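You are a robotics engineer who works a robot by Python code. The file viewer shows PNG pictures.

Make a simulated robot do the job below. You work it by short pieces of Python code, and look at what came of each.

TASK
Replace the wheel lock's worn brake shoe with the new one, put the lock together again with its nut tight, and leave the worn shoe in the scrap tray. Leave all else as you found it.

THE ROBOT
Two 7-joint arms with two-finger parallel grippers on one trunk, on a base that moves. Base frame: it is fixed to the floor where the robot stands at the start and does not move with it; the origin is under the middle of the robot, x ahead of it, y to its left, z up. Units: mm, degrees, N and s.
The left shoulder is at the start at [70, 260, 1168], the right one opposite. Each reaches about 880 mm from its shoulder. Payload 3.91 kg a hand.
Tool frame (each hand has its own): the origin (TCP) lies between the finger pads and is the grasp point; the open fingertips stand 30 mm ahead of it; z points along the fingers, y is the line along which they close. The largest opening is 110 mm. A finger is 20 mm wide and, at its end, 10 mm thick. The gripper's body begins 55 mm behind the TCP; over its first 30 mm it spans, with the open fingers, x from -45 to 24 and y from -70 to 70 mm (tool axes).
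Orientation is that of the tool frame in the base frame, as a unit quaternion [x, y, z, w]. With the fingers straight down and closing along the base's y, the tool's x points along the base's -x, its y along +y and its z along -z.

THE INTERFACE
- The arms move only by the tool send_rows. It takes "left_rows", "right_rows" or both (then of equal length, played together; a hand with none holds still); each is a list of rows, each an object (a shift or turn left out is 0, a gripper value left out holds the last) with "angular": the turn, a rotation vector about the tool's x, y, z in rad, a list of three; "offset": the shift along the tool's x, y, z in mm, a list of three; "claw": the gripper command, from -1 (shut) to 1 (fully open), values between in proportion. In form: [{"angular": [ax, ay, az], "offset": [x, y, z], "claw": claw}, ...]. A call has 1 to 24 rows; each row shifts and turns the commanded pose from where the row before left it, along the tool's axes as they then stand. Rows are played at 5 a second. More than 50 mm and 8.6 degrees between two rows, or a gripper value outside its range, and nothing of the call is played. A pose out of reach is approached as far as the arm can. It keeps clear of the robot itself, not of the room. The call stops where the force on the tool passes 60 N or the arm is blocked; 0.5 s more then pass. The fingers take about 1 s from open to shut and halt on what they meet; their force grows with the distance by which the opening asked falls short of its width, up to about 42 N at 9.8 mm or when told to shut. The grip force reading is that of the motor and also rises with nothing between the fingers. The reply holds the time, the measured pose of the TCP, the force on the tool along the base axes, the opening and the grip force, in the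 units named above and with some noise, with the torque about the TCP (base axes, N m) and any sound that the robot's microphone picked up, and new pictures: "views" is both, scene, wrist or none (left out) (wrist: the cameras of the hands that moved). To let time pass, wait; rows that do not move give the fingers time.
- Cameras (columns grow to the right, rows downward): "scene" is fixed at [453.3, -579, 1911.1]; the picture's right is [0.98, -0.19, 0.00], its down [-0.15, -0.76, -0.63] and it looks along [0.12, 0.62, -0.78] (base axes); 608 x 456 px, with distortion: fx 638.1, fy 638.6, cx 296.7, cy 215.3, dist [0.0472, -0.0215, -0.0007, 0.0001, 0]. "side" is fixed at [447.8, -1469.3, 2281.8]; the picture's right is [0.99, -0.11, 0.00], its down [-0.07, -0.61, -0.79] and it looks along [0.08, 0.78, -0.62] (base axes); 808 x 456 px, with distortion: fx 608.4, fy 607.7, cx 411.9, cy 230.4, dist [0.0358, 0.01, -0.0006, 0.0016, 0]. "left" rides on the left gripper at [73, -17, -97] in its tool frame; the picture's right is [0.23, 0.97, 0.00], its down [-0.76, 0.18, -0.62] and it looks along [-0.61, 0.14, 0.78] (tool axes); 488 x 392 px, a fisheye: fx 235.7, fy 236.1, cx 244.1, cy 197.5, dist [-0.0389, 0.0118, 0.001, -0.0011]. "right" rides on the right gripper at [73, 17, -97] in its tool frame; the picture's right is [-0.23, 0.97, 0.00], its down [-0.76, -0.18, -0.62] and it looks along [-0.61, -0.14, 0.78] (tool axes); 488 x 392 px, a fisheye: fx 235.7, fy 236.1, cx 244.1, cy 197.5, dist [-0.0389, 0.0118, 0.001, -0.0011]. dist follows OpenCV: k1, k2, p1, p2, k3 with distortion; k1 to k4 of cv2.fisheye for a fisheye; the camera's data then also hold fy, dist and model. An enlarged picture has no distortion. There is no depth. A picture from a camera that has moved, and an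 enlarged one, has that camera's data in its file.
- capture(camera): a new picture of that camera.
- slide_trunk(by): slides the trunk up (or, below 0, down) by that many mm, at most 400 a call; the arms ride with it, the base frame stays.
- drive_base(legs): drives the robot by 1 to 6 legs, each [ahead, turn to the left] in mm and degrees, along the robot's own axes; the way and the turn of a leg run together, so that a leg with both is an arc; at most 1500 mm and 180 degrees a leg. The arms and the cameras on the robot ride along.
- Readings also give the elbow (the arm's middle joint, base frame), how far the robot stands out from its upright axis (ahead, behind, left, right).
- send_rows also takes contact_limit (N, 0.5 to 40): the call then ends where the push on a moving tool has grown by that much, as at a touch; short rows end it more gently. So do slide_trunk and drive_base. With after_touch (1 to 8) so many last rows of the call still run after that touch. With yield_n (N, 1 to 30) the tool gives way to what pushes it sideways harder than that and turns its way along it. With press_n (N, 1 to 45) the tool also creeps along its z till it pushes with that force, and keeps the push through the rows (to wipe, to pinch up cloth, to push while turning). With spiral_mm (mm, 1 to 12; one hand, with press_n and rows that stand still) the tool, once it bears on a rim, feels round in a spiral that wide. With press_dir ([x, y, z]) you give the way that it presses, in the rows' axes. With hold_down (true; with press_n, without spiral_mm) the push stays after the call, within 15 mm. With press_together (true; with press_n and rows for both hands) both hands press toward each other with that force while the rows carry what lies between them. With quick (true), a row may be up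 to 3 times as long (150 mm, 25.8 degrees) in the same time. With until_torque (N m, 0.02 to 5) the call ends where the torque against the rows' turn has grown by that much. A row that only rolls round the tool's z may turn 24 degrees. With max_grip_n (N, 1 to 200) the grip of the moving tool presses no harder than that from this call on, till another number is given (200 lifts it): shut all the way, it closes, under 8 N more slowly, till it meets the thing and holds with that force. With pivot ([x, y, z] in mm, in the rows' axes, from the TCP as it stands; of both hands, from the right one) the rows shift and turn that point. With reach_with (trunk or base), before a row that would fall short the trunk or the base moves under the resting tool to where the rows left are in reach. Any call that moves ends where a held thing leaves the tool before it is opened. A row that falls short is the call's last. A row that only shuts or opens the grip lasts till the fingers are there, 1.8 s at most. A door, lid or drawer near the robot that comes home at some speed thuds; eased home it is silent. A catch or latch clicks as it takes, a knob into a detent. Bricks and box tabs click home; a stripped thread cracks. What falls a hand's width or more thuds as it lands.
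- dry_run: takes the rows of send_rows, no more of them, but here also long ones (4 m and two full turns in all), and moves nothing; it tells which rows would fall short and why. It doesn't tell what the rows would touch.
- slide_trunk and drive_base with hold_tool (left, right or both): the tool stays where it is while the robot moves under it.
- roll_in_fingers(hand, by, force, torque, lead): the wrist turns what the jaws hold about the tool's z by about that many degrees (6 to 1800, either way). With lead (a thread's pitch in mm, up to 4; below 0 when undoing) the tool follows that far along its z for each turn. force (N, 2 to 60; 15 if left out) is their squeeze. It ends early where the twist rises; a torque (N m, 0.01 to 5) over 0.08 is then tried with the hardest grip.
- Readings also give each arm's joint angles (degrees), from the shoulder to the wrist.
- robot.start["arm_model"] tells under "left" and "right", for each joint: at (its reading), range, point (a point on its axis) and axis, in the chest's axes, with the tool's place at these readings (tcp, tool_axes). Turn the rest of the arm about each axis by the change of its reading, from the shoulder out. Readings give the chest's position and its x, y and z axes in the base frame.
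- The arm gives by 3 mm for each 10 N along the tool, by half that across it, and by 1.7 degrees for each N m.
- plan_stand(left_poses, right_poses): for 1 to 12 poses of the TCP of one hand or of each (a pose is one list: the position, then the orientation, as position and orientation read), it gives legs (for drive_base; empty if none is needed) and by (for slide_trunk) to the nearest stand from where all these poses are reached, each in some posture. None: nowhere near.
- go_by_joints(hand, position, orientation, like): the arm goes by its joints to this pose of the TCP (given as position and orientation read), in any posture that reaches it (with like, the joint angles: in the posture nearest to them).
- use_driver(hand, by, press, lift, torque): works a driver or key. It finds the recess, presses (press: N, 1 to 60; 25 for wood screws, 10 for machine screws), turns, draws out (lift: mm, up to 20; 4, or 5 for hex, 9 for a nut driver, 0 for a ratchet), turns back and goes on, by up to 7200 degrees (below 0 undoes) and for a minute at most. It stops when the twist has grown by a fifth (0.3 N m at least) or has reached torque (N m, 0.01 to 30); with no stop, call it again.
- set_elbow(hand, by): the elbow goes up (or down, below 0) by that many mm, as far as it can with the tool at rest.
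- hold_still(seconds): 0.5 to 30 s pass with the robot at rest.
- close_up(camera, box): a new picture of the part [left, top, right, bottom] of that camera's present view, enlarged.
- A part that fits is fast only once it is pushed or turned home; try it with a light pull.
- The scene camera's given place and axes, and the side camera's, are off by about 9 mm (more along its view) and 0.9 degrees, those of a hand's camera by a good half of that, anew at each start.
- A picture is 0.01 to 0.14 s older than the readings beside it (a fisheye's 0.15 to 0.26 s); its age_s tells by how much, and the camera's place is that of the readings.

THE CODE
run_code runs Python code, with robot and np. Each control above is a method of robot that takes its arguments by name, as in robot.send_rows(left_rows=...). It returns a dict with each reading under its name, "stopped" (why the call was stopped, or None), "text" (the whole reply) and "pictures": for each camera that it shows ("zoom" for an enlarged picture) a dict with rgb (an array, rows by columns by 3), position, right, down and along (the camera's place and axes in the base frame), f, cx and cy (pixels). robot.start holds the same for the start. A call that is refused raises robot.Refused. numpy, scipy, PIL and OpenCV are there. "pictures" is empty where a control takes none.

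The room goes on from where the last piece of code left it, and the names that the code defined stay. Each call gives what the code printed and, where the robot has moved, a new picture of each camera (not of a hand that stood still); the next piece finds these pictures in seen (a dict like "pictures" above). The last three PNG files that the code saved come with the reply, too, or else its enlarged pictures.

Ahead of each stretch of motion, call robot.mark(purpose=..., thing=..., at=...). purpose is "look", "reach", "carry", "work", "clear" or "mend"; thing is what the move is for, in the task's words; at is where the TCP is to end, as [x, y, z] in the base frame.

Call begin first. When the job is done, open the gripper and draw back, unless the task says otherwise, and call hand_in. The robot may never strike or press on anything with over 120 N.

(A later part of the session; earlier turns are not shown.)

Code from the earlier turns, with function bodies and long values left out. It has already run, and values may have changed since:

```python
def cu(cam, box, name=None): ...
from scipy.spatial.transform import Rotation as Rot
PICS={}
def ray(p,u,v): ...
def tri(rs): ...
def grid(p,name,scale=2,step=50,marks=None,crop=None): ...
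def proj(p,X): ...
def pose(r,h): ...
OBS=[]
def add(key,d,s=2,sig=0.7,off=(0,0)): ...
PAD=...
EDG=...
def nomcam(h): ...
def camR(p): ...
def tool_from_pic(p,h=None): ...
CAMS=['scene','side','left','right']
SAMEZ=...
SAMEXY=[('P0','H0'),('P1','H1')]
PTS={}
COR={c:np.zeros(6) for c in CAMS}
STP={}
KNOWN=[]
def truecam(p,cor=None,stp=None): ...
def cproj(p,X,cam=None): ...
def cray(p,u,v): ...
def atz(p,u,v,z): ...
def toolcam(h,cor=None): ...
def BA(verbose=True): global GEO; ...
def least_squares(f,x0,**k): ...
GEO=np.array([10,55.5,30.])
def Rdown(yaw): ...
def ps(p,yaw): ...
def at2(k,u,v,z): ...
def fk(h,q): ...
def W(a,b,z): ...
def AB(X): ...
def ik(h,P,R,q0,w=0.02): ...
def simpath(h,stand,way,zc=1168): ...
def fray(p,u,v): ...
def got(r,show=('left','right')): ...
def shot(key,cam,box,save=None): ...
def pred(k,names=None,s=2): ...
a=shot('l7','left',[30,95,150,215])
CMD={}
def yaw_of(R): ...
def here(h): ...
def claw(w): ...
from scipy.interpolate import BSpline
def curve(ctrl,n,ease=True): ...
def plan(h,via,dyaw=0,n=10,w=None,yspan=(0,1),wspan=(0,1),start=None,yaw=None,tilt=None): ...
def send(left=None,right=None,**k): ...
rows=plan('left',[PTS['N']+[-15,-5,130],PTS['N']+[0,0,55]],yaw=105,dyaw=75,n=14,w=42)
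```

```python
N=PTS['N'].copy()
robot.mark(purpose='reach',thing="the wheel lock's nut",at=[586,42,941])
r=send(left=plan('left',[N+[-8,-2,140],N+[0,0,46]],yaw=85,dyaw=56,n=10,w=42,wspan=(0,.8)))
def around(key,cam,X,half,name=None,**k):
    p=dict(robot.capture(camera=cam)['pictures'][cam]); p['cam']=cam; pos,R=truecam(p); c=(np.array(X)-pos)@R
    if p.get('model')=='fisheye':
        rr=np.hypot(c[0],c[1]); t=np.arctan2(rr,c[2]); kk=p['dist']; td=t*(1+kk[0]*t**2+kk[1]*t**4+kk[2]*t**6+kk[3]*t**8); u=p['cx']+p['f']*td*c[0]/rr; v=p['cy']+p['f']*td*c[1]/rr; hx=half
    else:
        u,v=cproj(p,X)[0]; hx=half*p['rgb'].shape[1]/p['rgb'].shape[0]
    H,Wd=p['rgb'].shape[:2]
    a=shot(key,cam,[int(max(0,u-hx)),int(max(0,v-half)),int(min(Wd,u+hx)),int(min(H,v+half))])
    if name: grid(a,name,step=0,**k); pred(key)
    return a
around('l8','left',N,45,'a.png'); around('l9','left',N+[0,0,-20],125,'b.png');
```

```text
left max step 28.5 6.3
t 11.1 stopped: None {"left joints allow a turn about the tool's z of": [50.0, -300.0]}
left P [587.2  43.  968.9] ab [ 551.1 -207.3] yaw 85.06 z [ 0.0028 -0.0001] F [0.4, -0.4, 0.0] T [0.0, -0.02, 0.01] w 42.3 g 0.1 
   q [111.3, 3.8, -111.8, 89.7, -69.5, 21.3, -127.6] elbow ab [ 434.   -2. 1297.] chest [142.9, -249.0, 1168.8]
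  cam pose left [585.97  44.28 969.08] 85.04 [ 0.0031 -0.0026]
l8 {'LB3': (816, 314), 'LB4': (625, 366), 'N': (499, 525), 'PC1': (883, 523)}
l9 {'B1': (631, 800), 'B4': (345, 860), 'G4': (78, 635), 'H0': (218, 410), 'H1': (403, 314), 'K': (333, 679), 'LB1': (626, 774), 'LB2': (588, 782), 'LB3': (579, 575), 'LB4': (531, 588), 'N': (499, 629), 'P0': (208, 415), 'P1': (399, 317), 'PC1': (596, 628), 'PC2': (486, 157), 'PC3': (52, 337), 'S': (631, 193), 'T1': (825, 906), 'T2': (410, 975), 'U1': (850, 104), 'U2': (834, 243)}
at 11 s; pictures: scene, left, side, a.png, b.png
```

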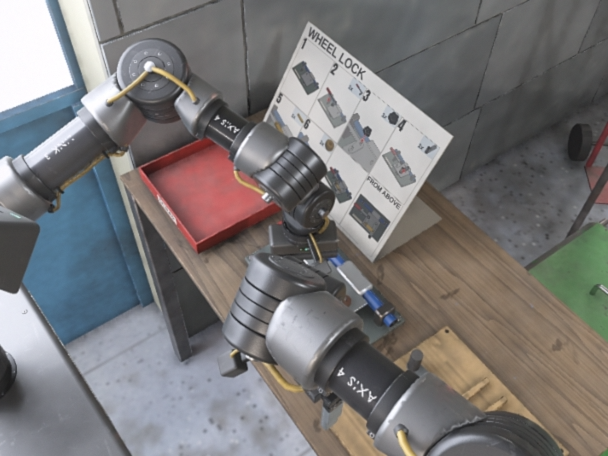

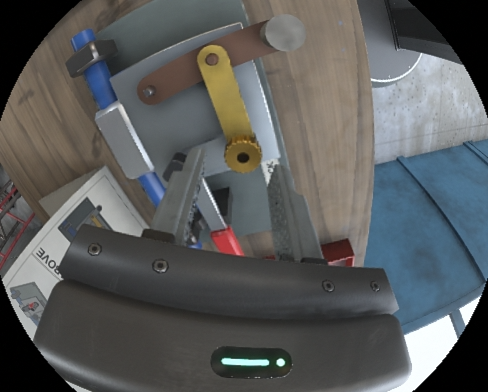

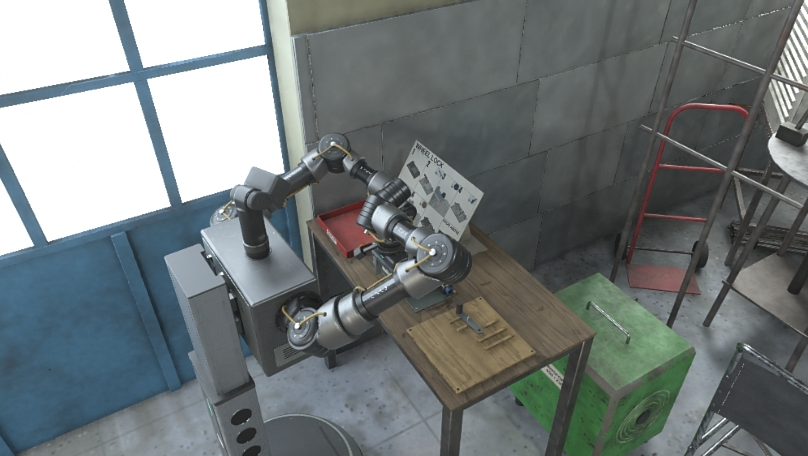

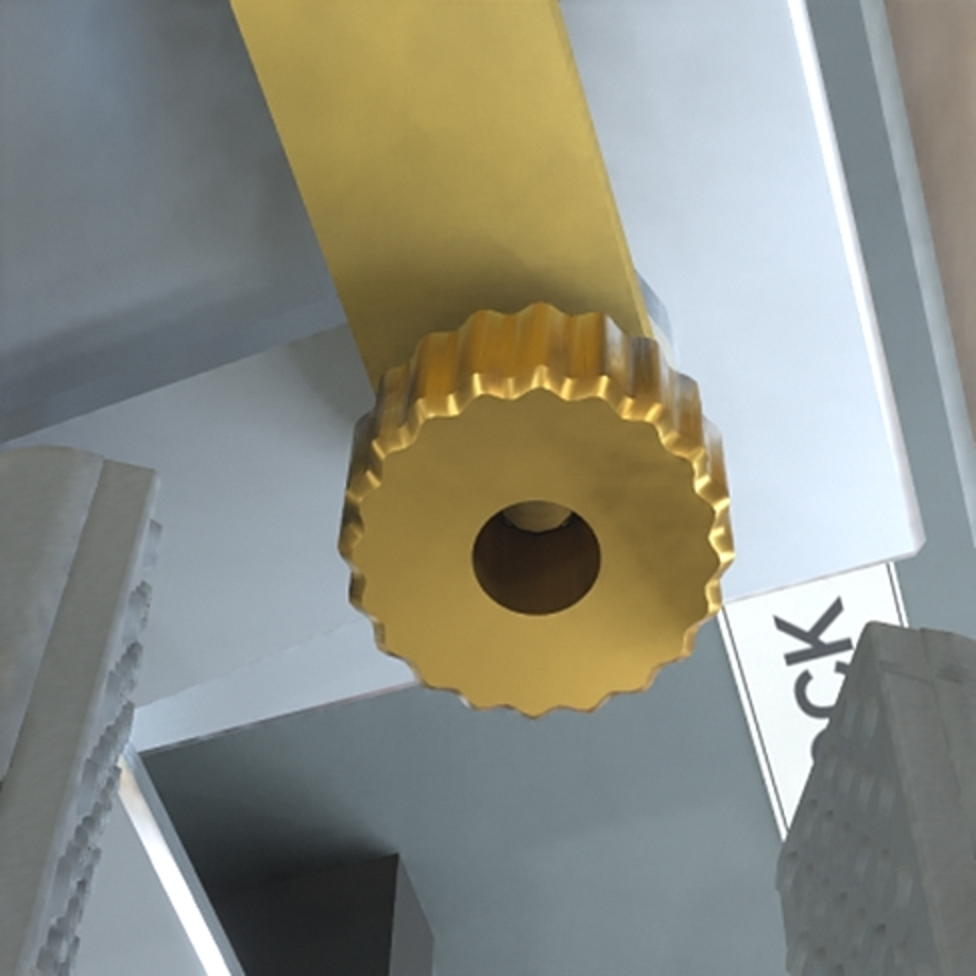

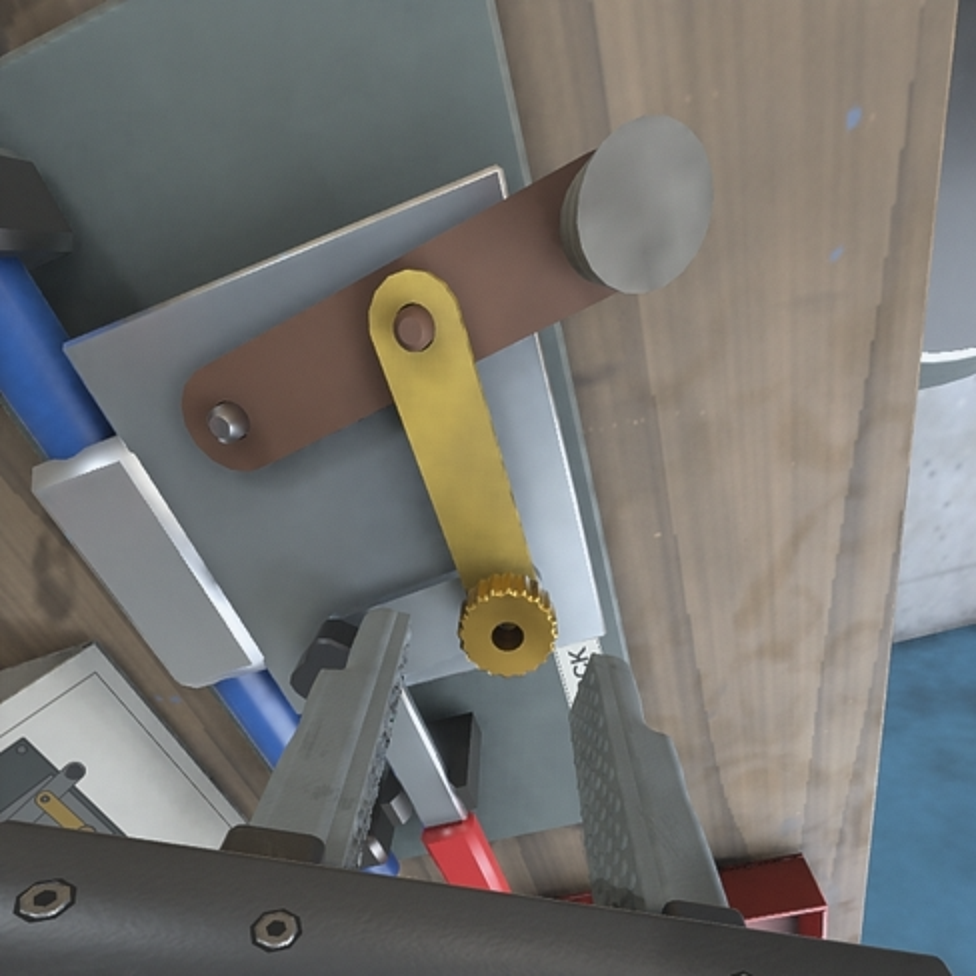

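```python
for i in range(3):
    P,R=here('left'); print(P.round(2),R[:2,2].round(4),yaw_of(R))
print(tool_from_pic(PICS['l8'])[0],tool_from_pic(PICS['l9'])[0],tool_from_pic(seen['left'],'left')[0])
def tray_(k,u,v,s=2):
    p=PICS[k]; pos,R=toolcam(p['cam']); d=R@np.array([(u/s-.5-p['cx'])/p['f'],(v/s-.5-p['cy'])/p['f'],1]); return pos,d
def intool(k,u,v,z,s=2):
    o,d=tray_(k,u,v,s); return o+d*(z-o[2])/d[2]
for z in (44,46,48): print(intool('l8',536,557,z).round(2), np.linalg.norm(intool('l8',339,548,z+1)-intool('l8',735,558,z+1)))
print([intool('l8',*uv,30).round(2) for uv in [(156,469),(868,621),(779,855)]])
around('l10','left',N,45,'a.png');around('l11','left',(PTS['P0']+PTS['S'])/2,95,'b.png');
```

```text
[585.97  44.28 969.08] [ 0.0031 -0.0026] 85.03819257674924
[585.97  44.28 969.08] [ 0.0031 -0.0026] 85.03819257674924
[585.97  44.28 969.08] [ 0.0031 -0.0026] 85.03819257674924
[585.9653019  44.2797762 969.0765103] [585.9653019  44.2797762 969.0765103] [585.9653019  44.2797762 969.0765103]
[ 1.4   2.79 44.  ] 26.562235718012904
[ 0.31  3.04 46.  ] 26.936955619207506
[-0.78  3.28 48.  ] 27.31167552040211
[array([  9.54, -21.9 ,  30.  ]), array([ 9.38, 21.83, 30.  ]), array([-8.88, 21.67, 30.  ])]
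l10 {'LB3': (816, 314), 'LB4': (625, 366), 'N': (499, 525), 'PC1': (883, 523)}
l11 {'B2': (644, 59), 'G4': (238, 961), 'H0': (407, 689), 'H1': (632, 573), 'LB3': (845, 889), 'LB4': (786, 905), 'N': (747, 954), 'P0': (395, 695), 'P1': (626, 576), 'PC1': (866, 953), 'PC2': (732, 382), 'PC3': (207, 600), 'S': (907, 425)}
at 11 s; pictures: a.png, b.png
```

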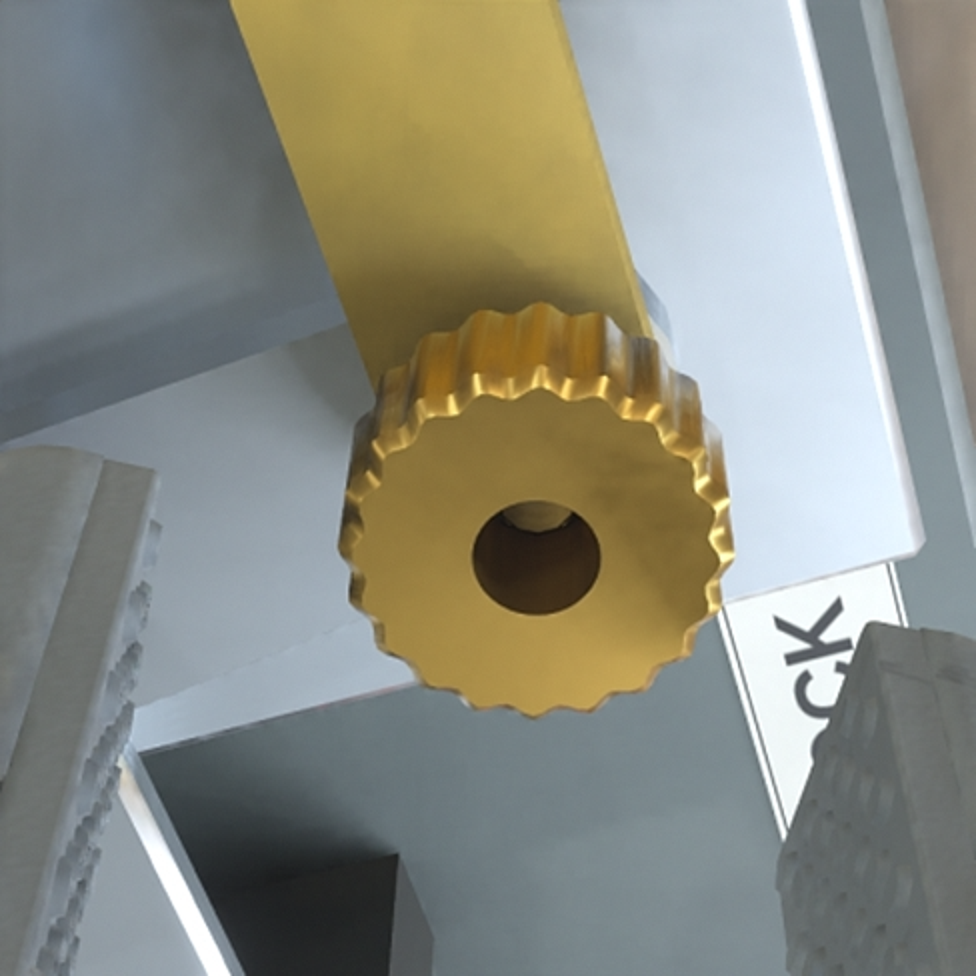

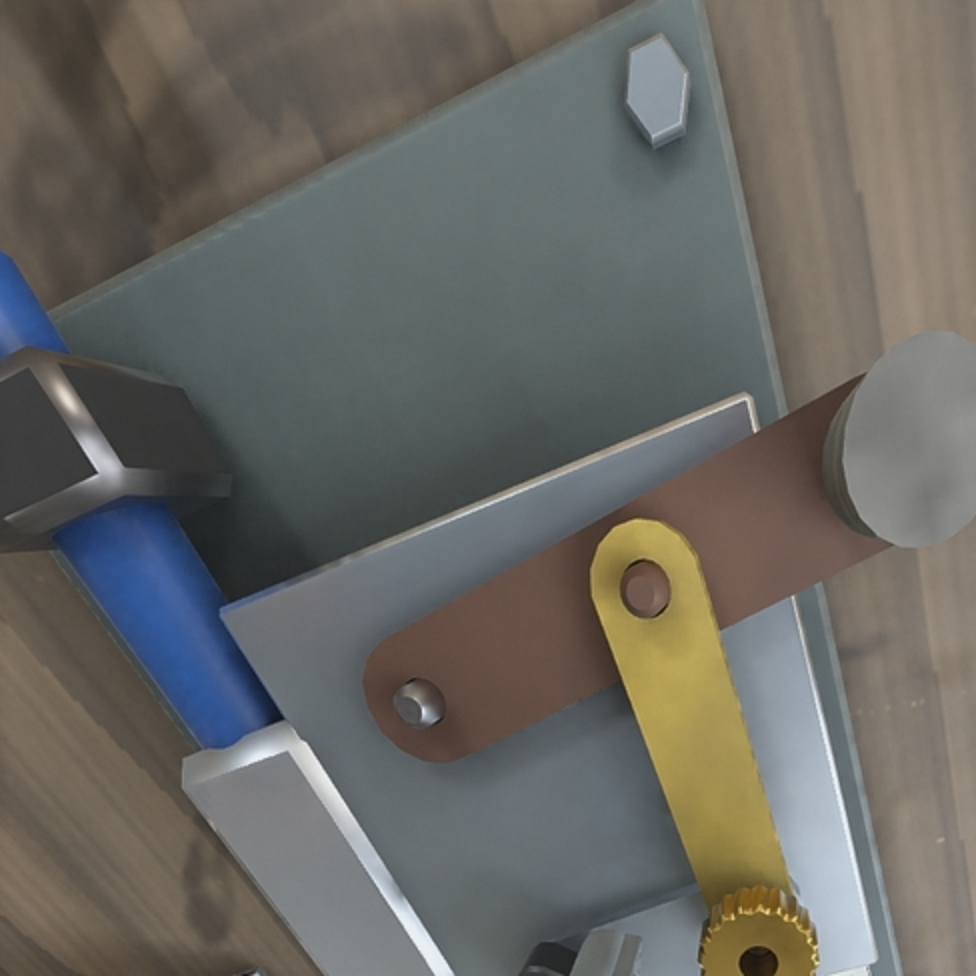

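```python
import inspect
SSIG=np.array([1.2,1.2,1.0,.003,.003,.003])
def BA(show=(),full=False):
    global GEO
    names=sorted({o[1] for o in OBS}); stops=sorted({(PICS[o[0]]['cam'],PICS[o[0]]['stop']) for o in OBS if PICS[o[0]]['cam'] in('left','right')})
    for n in names:
        if n not in PTS:
            o=[o for o in OBS if o[1]==n][0]; PTS[n]=atz(PICS[o[0]],o[2],o[3],905)
    x0=np.r_[np.concatenate([COR[c] for c in CAMS]),GEO,np.concatenate([STP.get(s,np.zeros(6)) for s in stops]),np.concatenate([PTS[n] for n in names])]
    def unpack(x):
        cor={c:x[6*i:6*i+6] for i,c in enumerate(CAMS)}; g=x[24:27]; k=27
        stp={s:x[k+6*i:k+6*i+6] for i,s in enumerate(stops)}; k+=6*len(stops)
        return cor,g,stp,{n:x[k+3*i:k+3*i+3] for i,n in enumerate(names)}
    keys=sorted({o[0] for o in OBS}); by={k:[o for o in OBS if o[0]==k] for k in keys}
    uv={k:np.array([o[2:4] for o in by[k]]) for k in keys}; sg={k:np.array([[o[4]] for o in by[k]]) for k in keys}
    def res(x):
        cor,g,stp,pts=unpack(x); r=[]
        for k in keys:
            p=PICS[k]; r.append(((cproj(p,[pts[o[1]] for o in by[k]],truecam(p,cor,stp))-uv[k])/sg[k]).ravel())
        tc={h:toolcam(h,cor) for h in('left','right')}
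        for e in PAD:
            k,sx,sy,u,v=e[:5]; w=e[5] if len(e)>5 else 110
            p=PICS[k]; r.append((cproj(p,[sx*g[0],sy*(g[1]-55+w/2),g[2]],tc[p['cam']])[0]-(u,v))/(1.0 if len(e)==5 else 2.))
        for e in EDG:
            k,sx,sy,u,v=e[:5]; w=e[5] if len(e)>5 else 110
            p=PICS[k]; a,b=cproj(p,[[sx*g[0],sy*(g[1]-55+w/2),30],[sx*g[0],sy*(g[1]-55+w/2),-30]],tc[p['cam']]); d=(b-a)/np.linalg.norm(b-a)
            r.append([(d[0]*(v-a[1])-d[1]*(u-a[0]))/2.0])
        for c in CAMS:
            f=1 if c in('scene','side') else .6
            r.append(cor[c]/(f*np.array([7,7,12,.012,.012,.012])))
        r.append((g-[10,55.3,30])/[.5,.5,.5])
        for s in stops: r.append(stp[s]/SSIG)
        for G in SAMEZ:
            z=np.array([pts[n][2] for n in G if n in pts]); r.append((z-z.mean())/.2)
        for a,b in SAMEXY:
            if a in pts and b in pts: r.append((pts[a]-pts[b])[:2]/.3)
        for n,X,s in KNOWN: r.append((pts[n]-X)/s)
        return np.concatenate(r)
    sol=least_squares(res,x0,loss='soft_l1')
    cor,g,stp,pts=unpack(sol.x); COR.update(cor);STP.update(stp);PTS.update(pts);GEO=g
    sd=unpack(np.sqrt(np.diag(np.linalg.pinv(sol.jac.T@sol.jac))))
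    for c in CAMS[0 if full else 2:]: print(c,cor[c][:3].round(1),np.degrees(cor[c][3:]).round(2),'sd',sd[0][c][:3].round(1),np.degrees(sd[0][c][3:]).round(2))
    print('geo',g.round(2),'cost',round(sol.cost,1),len(sol.fun))
    for n in (names if full else show): print(n,pts[n].round(1),sd[3][n].round(1))
    i=0
    for k in keys:
        for o in by[k]:
            e=sol.fun[i:i+2];i+=2
            if np.abs(e).max()>2.2: print('res',k,o[1],(e*o[4]).round(1))
    for s in stops: print(s,stp[s][:3].round(2),np.degrees(stp[s][3:]).round(2))
def truetool(k):
    p=PICS[k]; pos,R=truecam(p); t,Rc=toolcam(p['cam']); Rt=R@Rc.T; return pos-Rt@t,Rt
def report(k,names=()):
    P,R=truetool(k); P0,R0=tool_from_pic(PICS[k]); print('true tool',P.round(2),round(yaw_of(R),2),R[:2,2].round(4),'minus read',(P-P0).round(2))
    for n in names: print('  ',n,'in tool',(R.T@(PTS[n]-P)).round(2),'base diff',(PTS[n]-P).round(2))
add('l8',dict(N=(536,557.5)))
add('l11',dict(P0=(410,708),H0=(421,702.5),H1=(645.5,589),P1=(639.5,592,1.2),B2=(657,86,1)))
add('l9',dict(S=(644,205,1.2),U1=(854,118,1),U2=(836,255,1)))
PAD+= [('l8',1,-1,77.5,234,42.3),('l8',1,1,433.5,310,42.3),('l8',-1,1,388,429,42.3)]
BA(['N','P0','P1','H0','H1','S','K','U1','D2','NH','NP','NS','PC1'])
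report('l8',['N','H1'])
```

```text
left [ 3.5 -2.5 -4.8] [-0.02  0.09 -0.01] sd [0.3 0.5 0.8] [0.13 0.12 0.08]
right [ 0.9  2.9 10.5] [-0.22 -0.06 -0.27] sd [0.3 0.4 0.7] [0.12 0.13 0.07]
geo [ 9.8  55.94 29.94] cost 33.8 427
N [584.   42.  925.2] [0.9 0.8 1.2]
P0 [658.8   5.2 908.4] [1.1 0.8 1.3]
P1 [613.6 -21.3 916.5] [1.  0.8 1.3]
H0 [658.8   5.2 902.2] [1.1 0.9 1.5]
H1 [613.6 -21.3 909.3] [1.  0.8 1.5]
S [575.  -45.1 943.3] [0.9 0.7 1.3]
K [629.3  68.6 919. ] [1.  0.9 1.3]
U1 [512.8 -76.3 850.4] [0.8 0.7 1.4]
D2 [ 590.9 -180.6  860.5] [1.  0.8 1.4]
NH [ 802.7 -208.3  866. ] [1.5 1.  1.4]
NP [ 777.2 -162.8  881.3] [1.4 1.  1.4]
NS [ 753.8 -124.3  908. ] [1.3 0.9 1.3]
PC1 [551.5  53.9 893.7] [1.  1.  1.5]
('left', 0) [ 0.58 -0.01  0.18] [-0.06 -0.05  0.13]
('left', 1) [-0.39  0.8   0.21] [-0.03 -0.13  0.08]
('left', 2) [ 0.78 -0.3   0.04] [-0.14 -0.   -0.02]
('right', 0) [-0.48 -0.67  0.02] [-0.14 -0.01  0.04]
('right', 1) [-0.32  0.27 -0.27] [ 0.04  0.08 -0.1 ]
true tool [586.78  43.74 968.92] 85.02 [ 0.0032 -0.0051] minus read [ 0.81 -0.54 -0.15]
   N in tool [ 1.76  2.78 43.69] base diff [ -2.78  -1.73 -43.69]
   H1 in tool [ 62.17 -32.18  60.03] base diff [ 26.85 -65.03 -59.62]
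at 11 s; pictures: none, as the robot has not moved
```

```python
P,R=here('left'); T=P+[-2.8,-1.7,0]; T[2]=942.3
r=send(left=plan('left',[[T[0],T[1],956],T],n=4,w=36))
around('l12','left',PTS['N'],48,'a.png');around('l13','left',(PTS['P0']+PTS['S'])/2,105,'b.png');
```

```text
left max step 8.3 0.1
t 12.3 stopped: None {"left joints allow a turn about the tool's z of": [50.0, -300.0]}
left P [584.1  42.1 943.6] ab [ 547.9 -206.8] yaw 84.97 z [ 0.0028 -0.0001] F [-0.1, 0.4, 0.0] T [-0.01, 0.02, -0.02] w 36.4 g 0.0 
   q [108.7, 3.7, -112.7, 90.7, -68.3, 18.4, -126.6] elbow ab [ 440.   -4. 1277.] chest [143.2, -249.0, 1168.8]
  cam pose left [583.64  42.3  944.57] 84.99 [ 0.0002 -0.0004]
l12 {'LB3': (829, 217), 'LB4': (632, 269), 'N': (497, 506), 'PC1': (902, 455)}
l13 {'B2': (676, 107), 'B3': (40, 441), 'G4': (324, 943), 'H0': (458, 712), 'H1': (668, 605), 'LB3': (872, 879), 'LB4': (819, 893), 'N': (783, 957), 'P0': (445, 719), 'P1': (662, 610), 'PC1': (892, 943), 'PC2': (764, 421), 'PC3': (267, 628), 'S': (943, 461)}
at 12 s; pictures: scene, left, side, a.png, b.png
```

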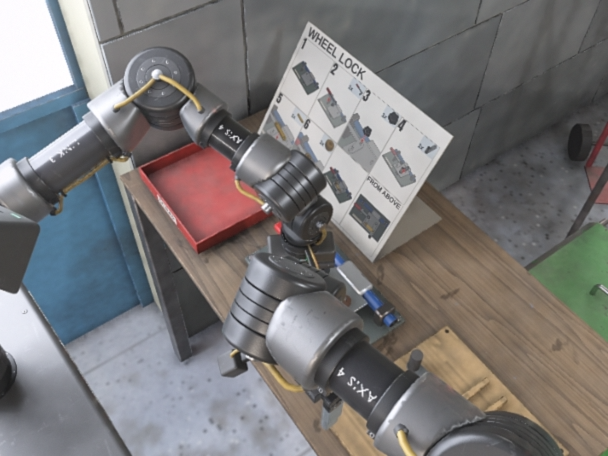

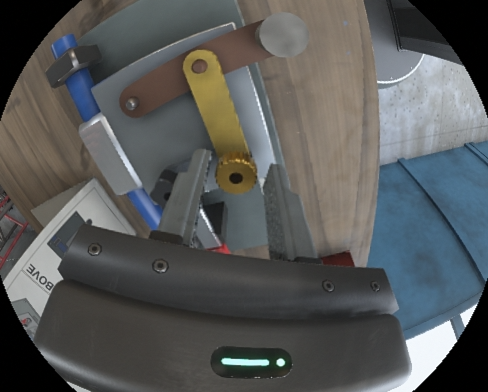

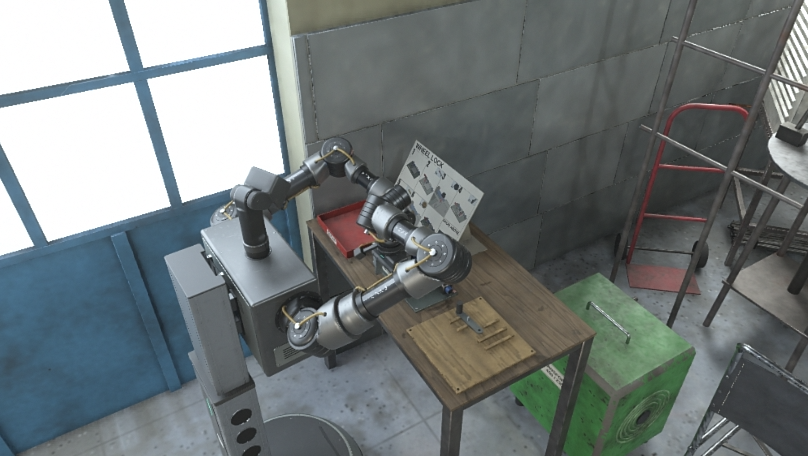

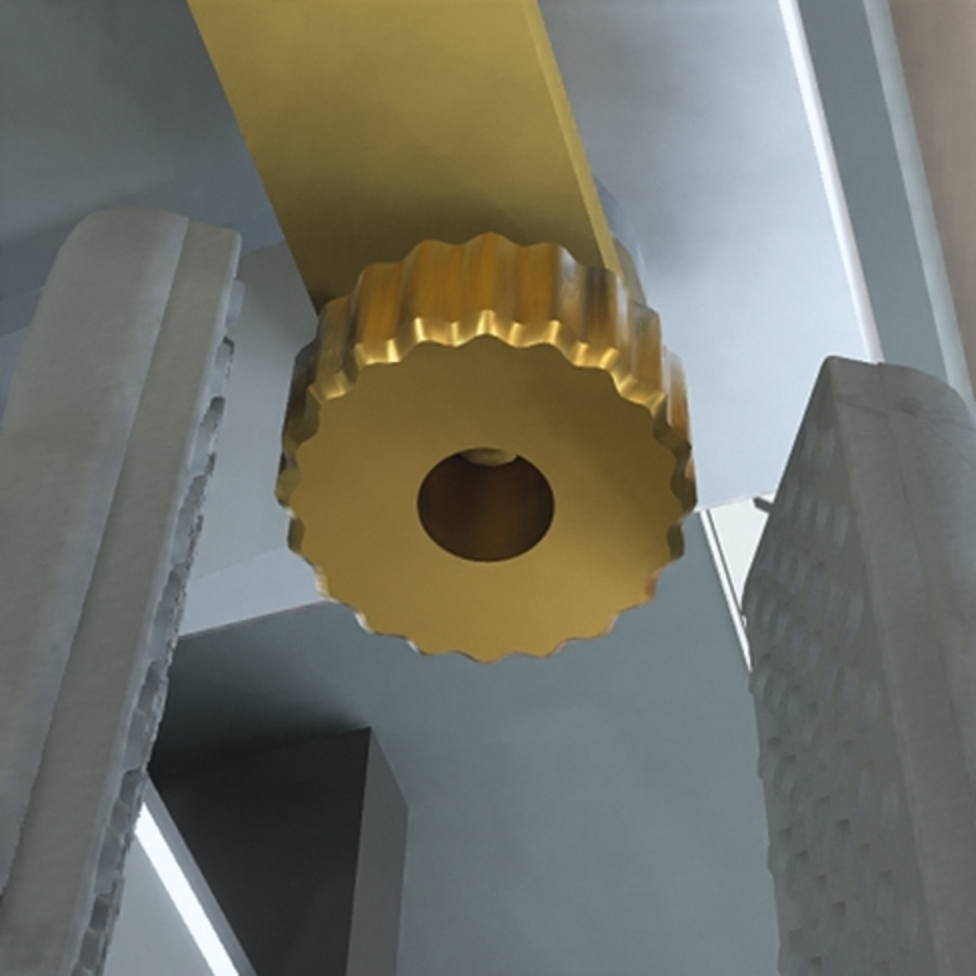

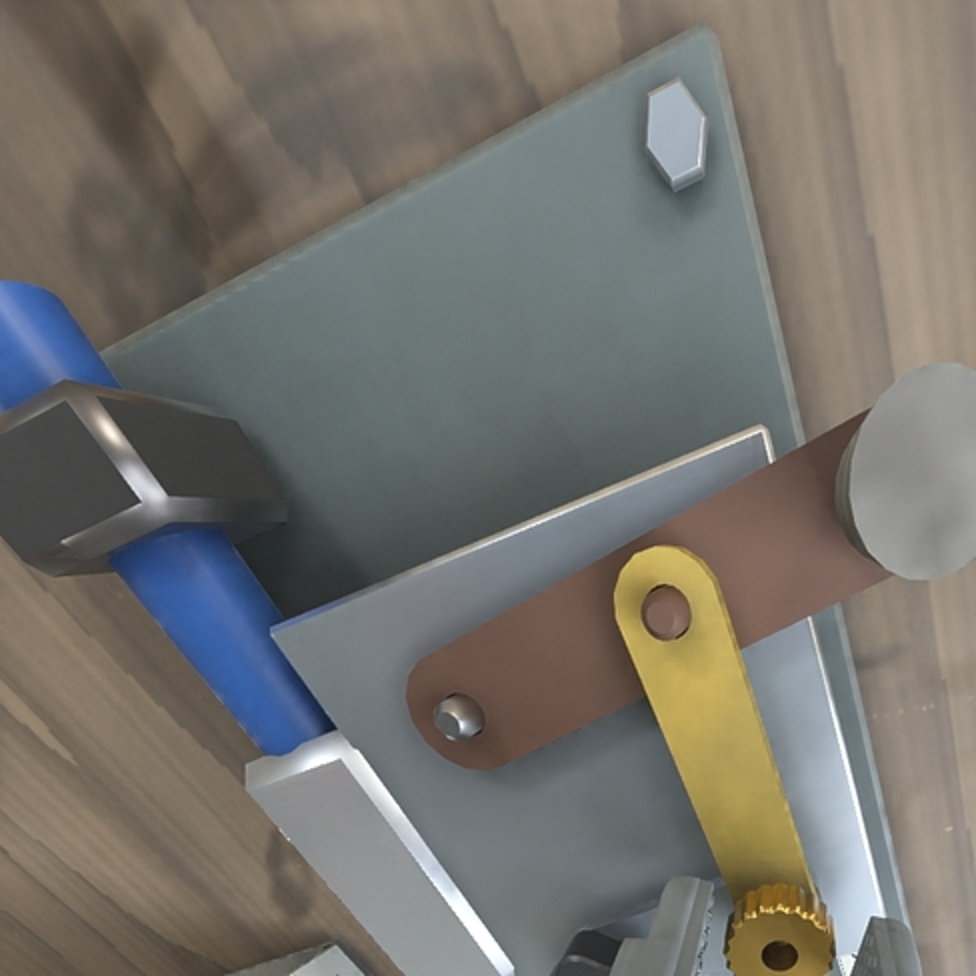

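```python
add('l12',dict(N=(485.5,504.5)))
add('l13',dict(P0=(448.5,722.5),H0=(461,716.5),H1=(667,612),P1=(661,616,1.2),B2=(676,130,1)))
PAD+= [('l12',1,-1,119.5,115,36.4),('l12',1,1,412.5,177,36.4),('l12',-1,1,370,300,36.4)]
BA(['N','P0','P1','H0','H1','S','U1'])
report('l8',['N']);report('l12',['N','H1'])
```

```text
left [ 3.5 -2.4 -4.7] [ 0.05  0.11 -0.02] sd [0.3 0.5 0.7] [0.13 0.11 0.07]
right [ 0.9  2.9 10.6] [-0.22 -0.06 -0.28] sd [0.3 0.4 0.6] [0.12 0.13 0.07]
geo [ 9.81 55.9  29.95] cost 39.2 451
N [584.3  42.5 924.3] [0.7 0.7 1.1]
P0 [659.3   5.6 907.3] [0.9 0.7 1.2]
P1 [614.  -21.  915.5] [0.8 0.7 1.2]
H0 [659.3   5.6 901.2] [0.9 0.8 1.3]
H1 [614.1 -21.  908.3] [0.8 0.7 1.4]
S [575.3 -44.8 942.4] [0.7 0.7 1.2]
U1 [513.  -76.1 849.3] [0.7 0.7 1.3]
('left', 0) [0.5  0.33 0.14] [-0.04 -0.05  0.14]
('left', 1) [-0.46  1.1  -0.03] [-0.01 -0.16  0.08]
('left', 2) [ 1.16 -0.08 -0.64] [-0.08  0.   -0.02]
('left', 3) [-0.26 -0.79  1.57] [-0.11 -0.02  0.03]
('right', 0) [-0.56 -0.62 -0.09] [-0.14  0.01  0.05]
('right', 1) [-0.18  0.21 -0.49] [ 0.03  0.09 -0.1 ]
true tool [587.15  44.06 968.32] 85.02 [ 0.0031 -0.004 ] minus read [ 1.18 -0.22 -0.75]
   N in tool [ 1.67  2.8  44.06] base diff [ -2.8   -1.6  -44.06]
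true tool [583.37  41.31 945.98] 85.02 [ 0.0005 -0.0024] minus read [-0.27 -0.99  1.41]
   N in tool [-1.28 -0.85 21.72] base diff [  0.97   1.15 -21.72]
   H1 in tool [ 59.29 -35.95  37.82] base diff [ 30.68 -62.27 -37.66]
at 12 s; pictures: none, as the robot has not moved
```

```python
r=got(robot.hold_still(seconds=0.5),['left']); P,R=here('left'); print(P,R[:2,2])
around('l14','left',PTS['N'],48,'a.png');around('l15','left',(PTS['P0']+PTS['S'])/2,105,'b.png');
```

```text
t 12.8 stopped: None {'left_mean force': [0.45, 0.02, -0.24], 'right_mean force': [-0.16, 0.53, 0.06]}
left P [584.1  41.9 943.7] ab [ 547.8 -207. ] yaw 84.97 z [0.0043 0.0012] F [0.4, -0.6, 0.3] T [-0.03, 0.0, 0.0] w 36.4 g 0.1 
   q [108.7, 3.6, -112.6, 90.7, -68.3, 18.4, -126.6] elbow ab [ 440.   -4. 1277.] chest [143.2, -249.1, 1168.8]
[583.5858552   42.06353544 944.73656162] [ 0.00051516 -0.00078108]
l14 {'LB3': (833, 219), 'LB4': (637, 272), 'N': (500, 506), 'PC1': (905, 456)}
l15 {'B2': (675, 115), 'B3': (45, 444), 'G4': (325, 942), 'H0': (459, 712), 'H1': (667, 607), 'LB3': (871, 878), 'LB4': (818, 892), 'N': (781, 955), 'P0': (446, 719), 'P1': (660, 611), 'PC1': (890, 942), 'PC2': (762, 424), 'PC3': (269, 629), 'S': (937, 465)}
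at 13 s; pictures: scene, side, a.png, b.png
```

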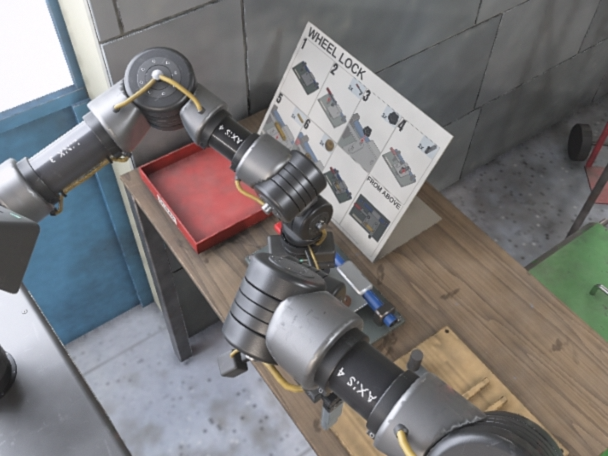

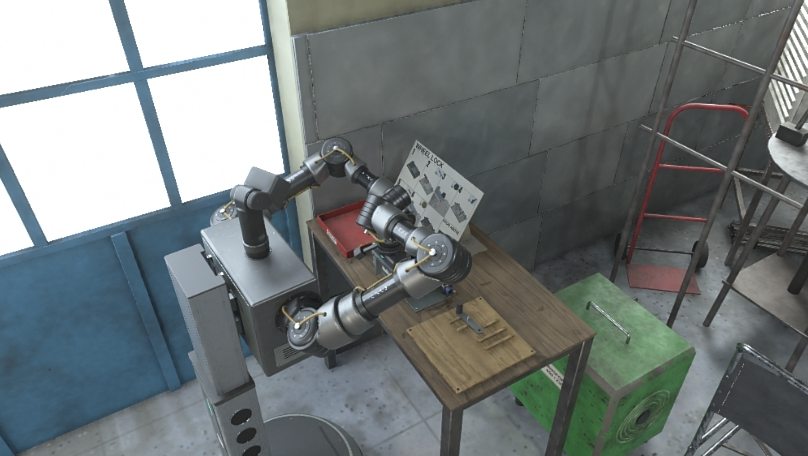

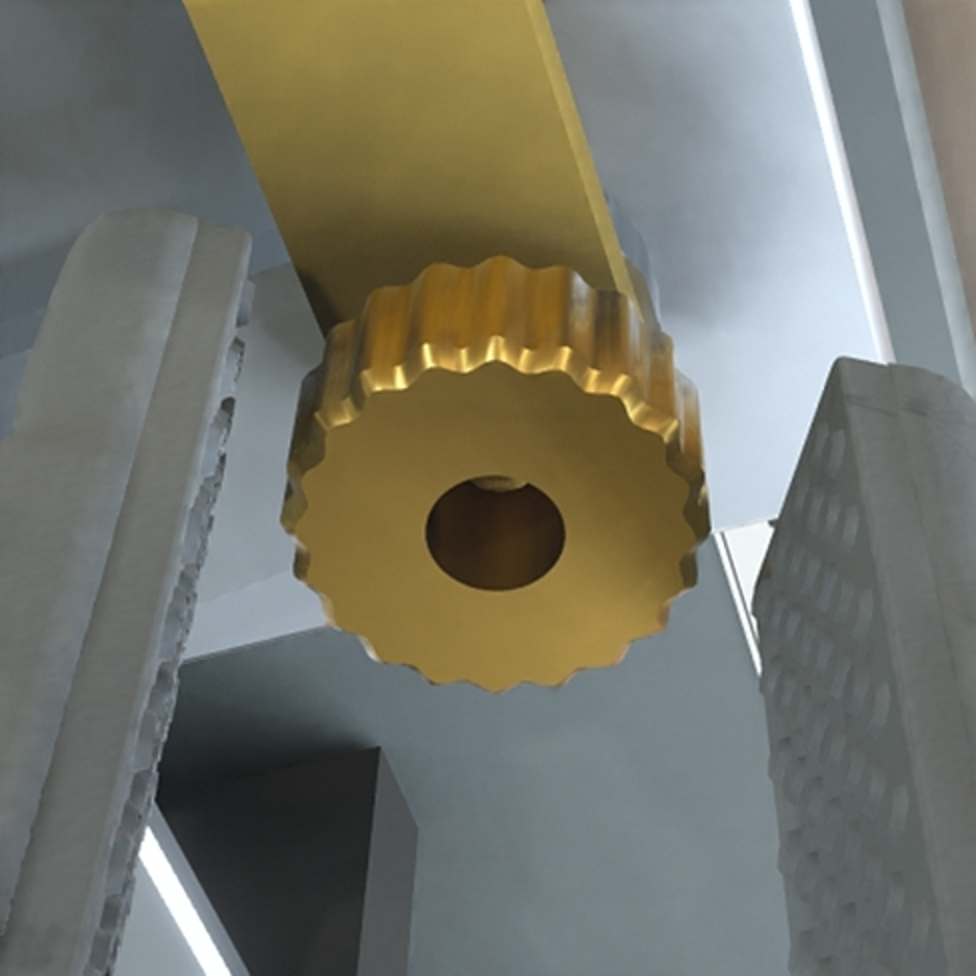

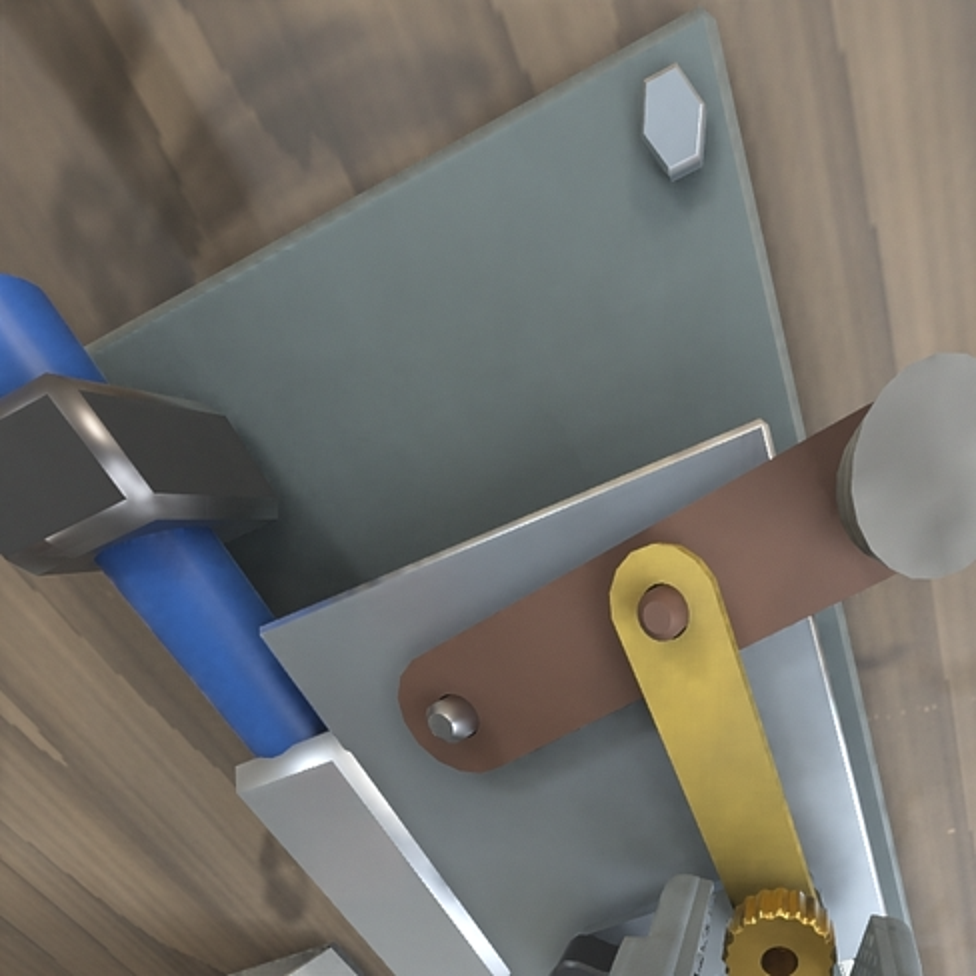

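```python
LOOSE={('left',2),('left',3)}
class _S:
    pass
def BA(show=(),full=False):
    global GEO
    names=sorted({o[1] for o in OBS}); stops=sorted({(PICS[o[0]]['cam'],PICS[o[0]]['stop']) for o in OBS if PICS[o[0]]['cam'] in('left','right')})
    for n in names:
        if n not in PTS:
            o=[o for o in OBS if o[1]==n][0]; PTS[n]=atz(PICS[o[0]],o[2],o[3],905)
    x0=np.r_[np.concatenate([COR[c] for c in CAMS]),GEO,np.concatenate([STP.get(s,np.zeros(6)) for s in stops]),np.concatenate([PTS[n] for n in names])]
    def unpack(x):
        cor={c:x[6*i:6*i+6] for i,c in enumerate(CAMS)}; g=x[24:27]; k=27
        stp={s:x[k+6*i:k+6*i+6] for i,s in enumerate(stops)}; k+=6*len(stops)
        return cor,g,stp,{n:x[k+3*i:k+3*i+3] for i,n in enumerate(names)}
    keys=sorted({o[0] for o in OBS}); by={k:[o for o in OBS if o[0]==k] for k in keys}
    uv={k:np.array([o[2:4] for o in by[k]]) for k in keys}; sg={k:np.array([[o[4]] for o in by[k]]) for k in keys}
    def res(x):
        cor,g,stp,pts=unpack(x); r=[]
        for k in keys:
            p=PICS[k]; r.append(((cproj(p,[pts[o[1]] for o in by[k]],truecam(p,cor,stp))-uv[k])/sg[k]).ravel())
        tc={h:toolcam(h,cor) for h in('left','right')}
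        for e in PAD:
            k,sx,sy,u,v=e[:5]; w=e[5] if len(e)>5 else 110
            p=PICS[k]; r.append((cproj(p,[sx*g[0],sy*(g[1]-55+w/2),g[2]],tc[p['cam']])[0]-(u,v))/(1.0 if len(e)==5 else 2.))
        for e in EDG:
            k,sx,sy,u,v=e[:5]; w=e[5] if len(e)>5 else 110
            p=PICS[k]; a,b=cproj(p,[[sx*g[0],sy*(g[1]-55+w/2),30],[sx*g[0],sy*(g[1]-55+w/2),-30]],tc[p['cam']]); d=(b-a)/np.linalg.norm(b-a)
            r.append([(d[0]*(v-a[1])-d[1]*(u-a[0]))/2.0])
        for c in CAMS:
            f=1 if c in('scene','side') else .6
            r.append(cor[c]/(f*np.array([7,7,12,.012,.012,.012])))
        r.append((g-[10,55.3,30])/[.5,.5,.5])
        for s in stops: r.append(stp[s]/(np.array([4,4,4,.01,.01,.01]) if s in LOOSE else SSIG))
        for G in SAMEZ:
            z=np.array([pts[n][2] for n in G if n in pts]); r.append((z-z.mean())/.2)
        for a,b in SAMEXY:
            if a in pts and b in pts: r.append((pts[a]-pts[b])[:2]/.3)
        for n,X,s in KNOWN: r.append((pts[n]-X)/s)
        return np.concatenate(r)
    sol=least_squares(res,x0,loss='soft_l1')
    cor,g,stp,pts=unpack(sol.x); COR.update(cor);STP.update(stp);PTS.update(pts);GEO=g
    sd=unpack(np.sqrt(np.diag(np.linalg.pinv(sol.jac.T@sol.jac))))
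    for c in CAMS[0 if full else 2:]: print(c,cor[c][:3].round(1),np.degrees(cor[c][3:]).round(2),'sd',sd[0][c][:3].round(1),np.degrees(sd[0][c][3:]).round(2))
    print('geo',g.round(2),'cost',round(sol.cost,1),len(sol.fun))
    for n in (names if full else show): print(n,pts[n].round(1),sd[3][n].round(1))
    i=0
    for k in keys:
        for o in by[k]:
            e=sol.fun[i:i+2];i+=2
            if np.abs(e).max()>2.2: print('res',k,o[1],(e*o[4]).round(1))
    for s in stops: print(s,stp[s][:3].round(2),np.degrees(stp[s][3:]).round(2))
SSIG=np.array([.8,.8,.8,.002,.002,.002])
add('l14',dict(N=(495.5,533)))
add('l15',dict(P0=(440.5,724.5),H0=(454,718.5),H1=(663.5,612),P1=(657,615,1.5),B2=(674,116,1)))
BA(['N','P0','P1','H0','H1','S','U1'])
report('l14',['N','H1'])
```

```text
left [ 3.5 -2.8 -4.5] [-0.1   0.1  -0.06] sd [0.3 0.5 0.7] [0.12 0.1  0.07]
right [ 0.9  2.8 10.7] [-0.23 -0.06 -0.26] sd [0.3 0.4 0.6] [0.11 0.11 0.07]
geo [ 9.8  55.85 29.94] cost 40.6 469
N [584.5  42.3 925.3] [0.6 0.6 1. ]
P0 [659.3   5.4 908.5] [0.8 0.6 1.1]
P1 [614.1 -21.1 916.6] [0.7 0.6 1.1]
H0 [659.3   5.5 902.4] [0.8 0.7 1.2]
H1 [614.2 -21.  909.5] [0.7 0.6 1.3]
S [575.5 -44.8 943.3] [0.6 0.6 1.1]
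U1 [513.2 -76.  850.4] [0.6 0.6 1.1]
('left', 0) [0.52 0.14 0.34] [-0.02 -0.07  0.08]
('left', 1) [-0.13  0.73  0.52] [ 0.   -0.1   0.05]
('left', 2) [1.3  0.12 0.53] [-0.24  0.02 -0.05]
('left', 3) [-0.2  -0.57  2.88] [-0.29 -0.03  0.01]
('left', 4) [-0.04 -0.67 -0.79] [-0.09 -0.    0.02]
('right', 0) [-0.22 -0.48  0.06] [-0.1  -0.02  0.04]
('right', 1) [-0.09  0.33 -0.2 ] [ 0.06  0.06 -0.09]
true tool [583.53  41.24 943.83] 85.0 [ 0.0005 -0.0023] minus read [-0.06 -0.82 -0.91]
   N in tool [-1.17 -0.84 18.51] base diff [  0.95   1.05 -18.51]
   H1 in tool [ 59.29 -35.92  34.49] base diff [ 30.63 -62.28 -34.33]
at 13 s; pictures: none, as the robot has not moved
```

```python
def shift(h,d,w=None,n=1):
    P,R=here(h); rows=[dict(offset=[float(x) for x in R.T@np.array(d,float)/n]) for _ in range(n)]
    if w is not None: rows[0]['claw']=claw(w)
    return rows
r=send(left=shift('left',[.9,1.0,-.8],w=22)+[dict(claw=claw(22))])
robot.mark(purpose='work',thing="the wheel lock's nut",at=[584.5,43,948])
r=got(robot.roll_in_fingers(hand='left',by=-360,force=25,torque=1.0,lead=-1.25),['left']); print(r['text'])
P,R=here('left'); print(P,R[:2,2],yaw_of(R))
around('l16','left',PTS['N'],48,'a.png');around('l17','left',PTS['N']+[0,0,-20],135,'b.png');
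```

```text
t 13.3 stopped: None {"left joints allow a turn about the tool's z of": [50.0, -300.0]}
left P [585.3  40.7 943.2] ab [ 548.4 -208.6] yaw 84.97 z [ 0.0042 -0.0016] F [0.1, -1.2, 1.6] T [-0.1, -0.04, 0.01] w 26.1 g 14.3 
   q [108.7, 3.7, -112.7, 90.5, -68.2, 18.4, -126.7] elbow ab [ 443.   -5. 1277.] chest [143.2, -249.3, 1168.8]
  cam pose left [583.69  41.32 942.68] 84.98 [ 0.0006 -0.0002]
t 26.7 stopped: None {'left_mean force': [-0.18, 0.2, 0.46], 'right_mean force': [0.26, -0.11, -0.08], 'fingers rolled': -360.0, 'strokes': 3}
left P [585.6  43.  944.6] ab [ 549.6 -206.6] yaw -94.78 z [-0.0057  0.0002] F [0.1, -0.2, -0.6] T [0.04, 0.02, -0.02] w 39.6 g 0.0 
   q [103.7, 4.8, -104.0, 87.7, -78.0, 14.5, 49.5] elbow ab [ 451.    5. 1252.] chest [143.2, -249.0, 1168.6]
clock: 26.7
left_position: [585.6, 43.0, 944.6]
left_orientation: [0.736, 0.677, -0.002, -0.002]
left_wrist_force: [0.1, -0.2, -0.6]
left_mean force: [-0.18, 0.2, 0.46]
left_ft_torque: [0.04, 0.02, -0.02]
left_gripper_width: 39.6
left_grasp_force: 0.0
left_joint angles: [103.7, 4.8, -104.0, 87.7, -78.0, 14.5, 49.5]
left_elbow: [407.1, 193.2, 1252.0]
right_position: [528.7, -232.0, 1136.2]
right_orientation: [-0.246, 0.969, 0.001, 0.0]
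right_wrist_force: [-0.3, 0.9, 0.2]
right_mean force: [0.26, -0.11, -0.08]
right_ft_torque: [-0.02, 0.02, 0.01]
right_gripper_width: 110.0
right_grasp_force: 0.0
right_joint angles: [129.3, 29.3, -84.2, 134.3, -81.5, 41.7, -159.9]
right_elbow: [637.2, -456.6, 1388.8]
trunk travel left (down, up): [-678.0, 262.0]
robot x, y, heading: [142.0, -247.6, 28.7]
stands out: [589.0, 284.0, 329.0, 483.0]
chest position: [143.2, -249.0, 1168.6]
chest axes: [[0.8795, 0.4758, -0.0002], [-0.4758, 0.8795, 0.0001], [0.0002, 0.0, 1.0]]
fingers rolled: -360.0
strokes: 3
[584.69659916  43.21454887 944.90846488] [-0.00717312  0.00021435] -94.84470137680543
l16 {'N': (499, 501), 'PC1': (66, 40)}
l17 {'B2': (547, 765), 'B3': (877, 704), 'D2': (469, 856), 'H0': (714, 685), 'H1': (566, 740), 'K': (708, 523), 'LB1': (253, 34), 'LB3': (425, 461), 'LB4': (477, 445), 'N': (504, 605), 'NH': (795, 916), 'NP': (799, 901), 'NS': (810, 911), 'P0': (718, 697), 'P1': (567, 756), 'PC1': (396, 491), 'PC2': (515, 754), 'PC3': (806, 698), 'RA1': (693, 877), 'RA2': (752, 869), 'RB1': (700, 910), 'RB2': (755, 902), 'RC1': (836, 915), 'RC2': (926, 904), 'RD1': (754, 953), 'RD2': (918, 933), 'RE1': (757, 974), 'RE2': (911, 957), 'S': (439, 856), 'U1': (326, 701), 'U2': (303, 657)}
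at 27 s; pictures: scene, left, side, a.png, b.png
```

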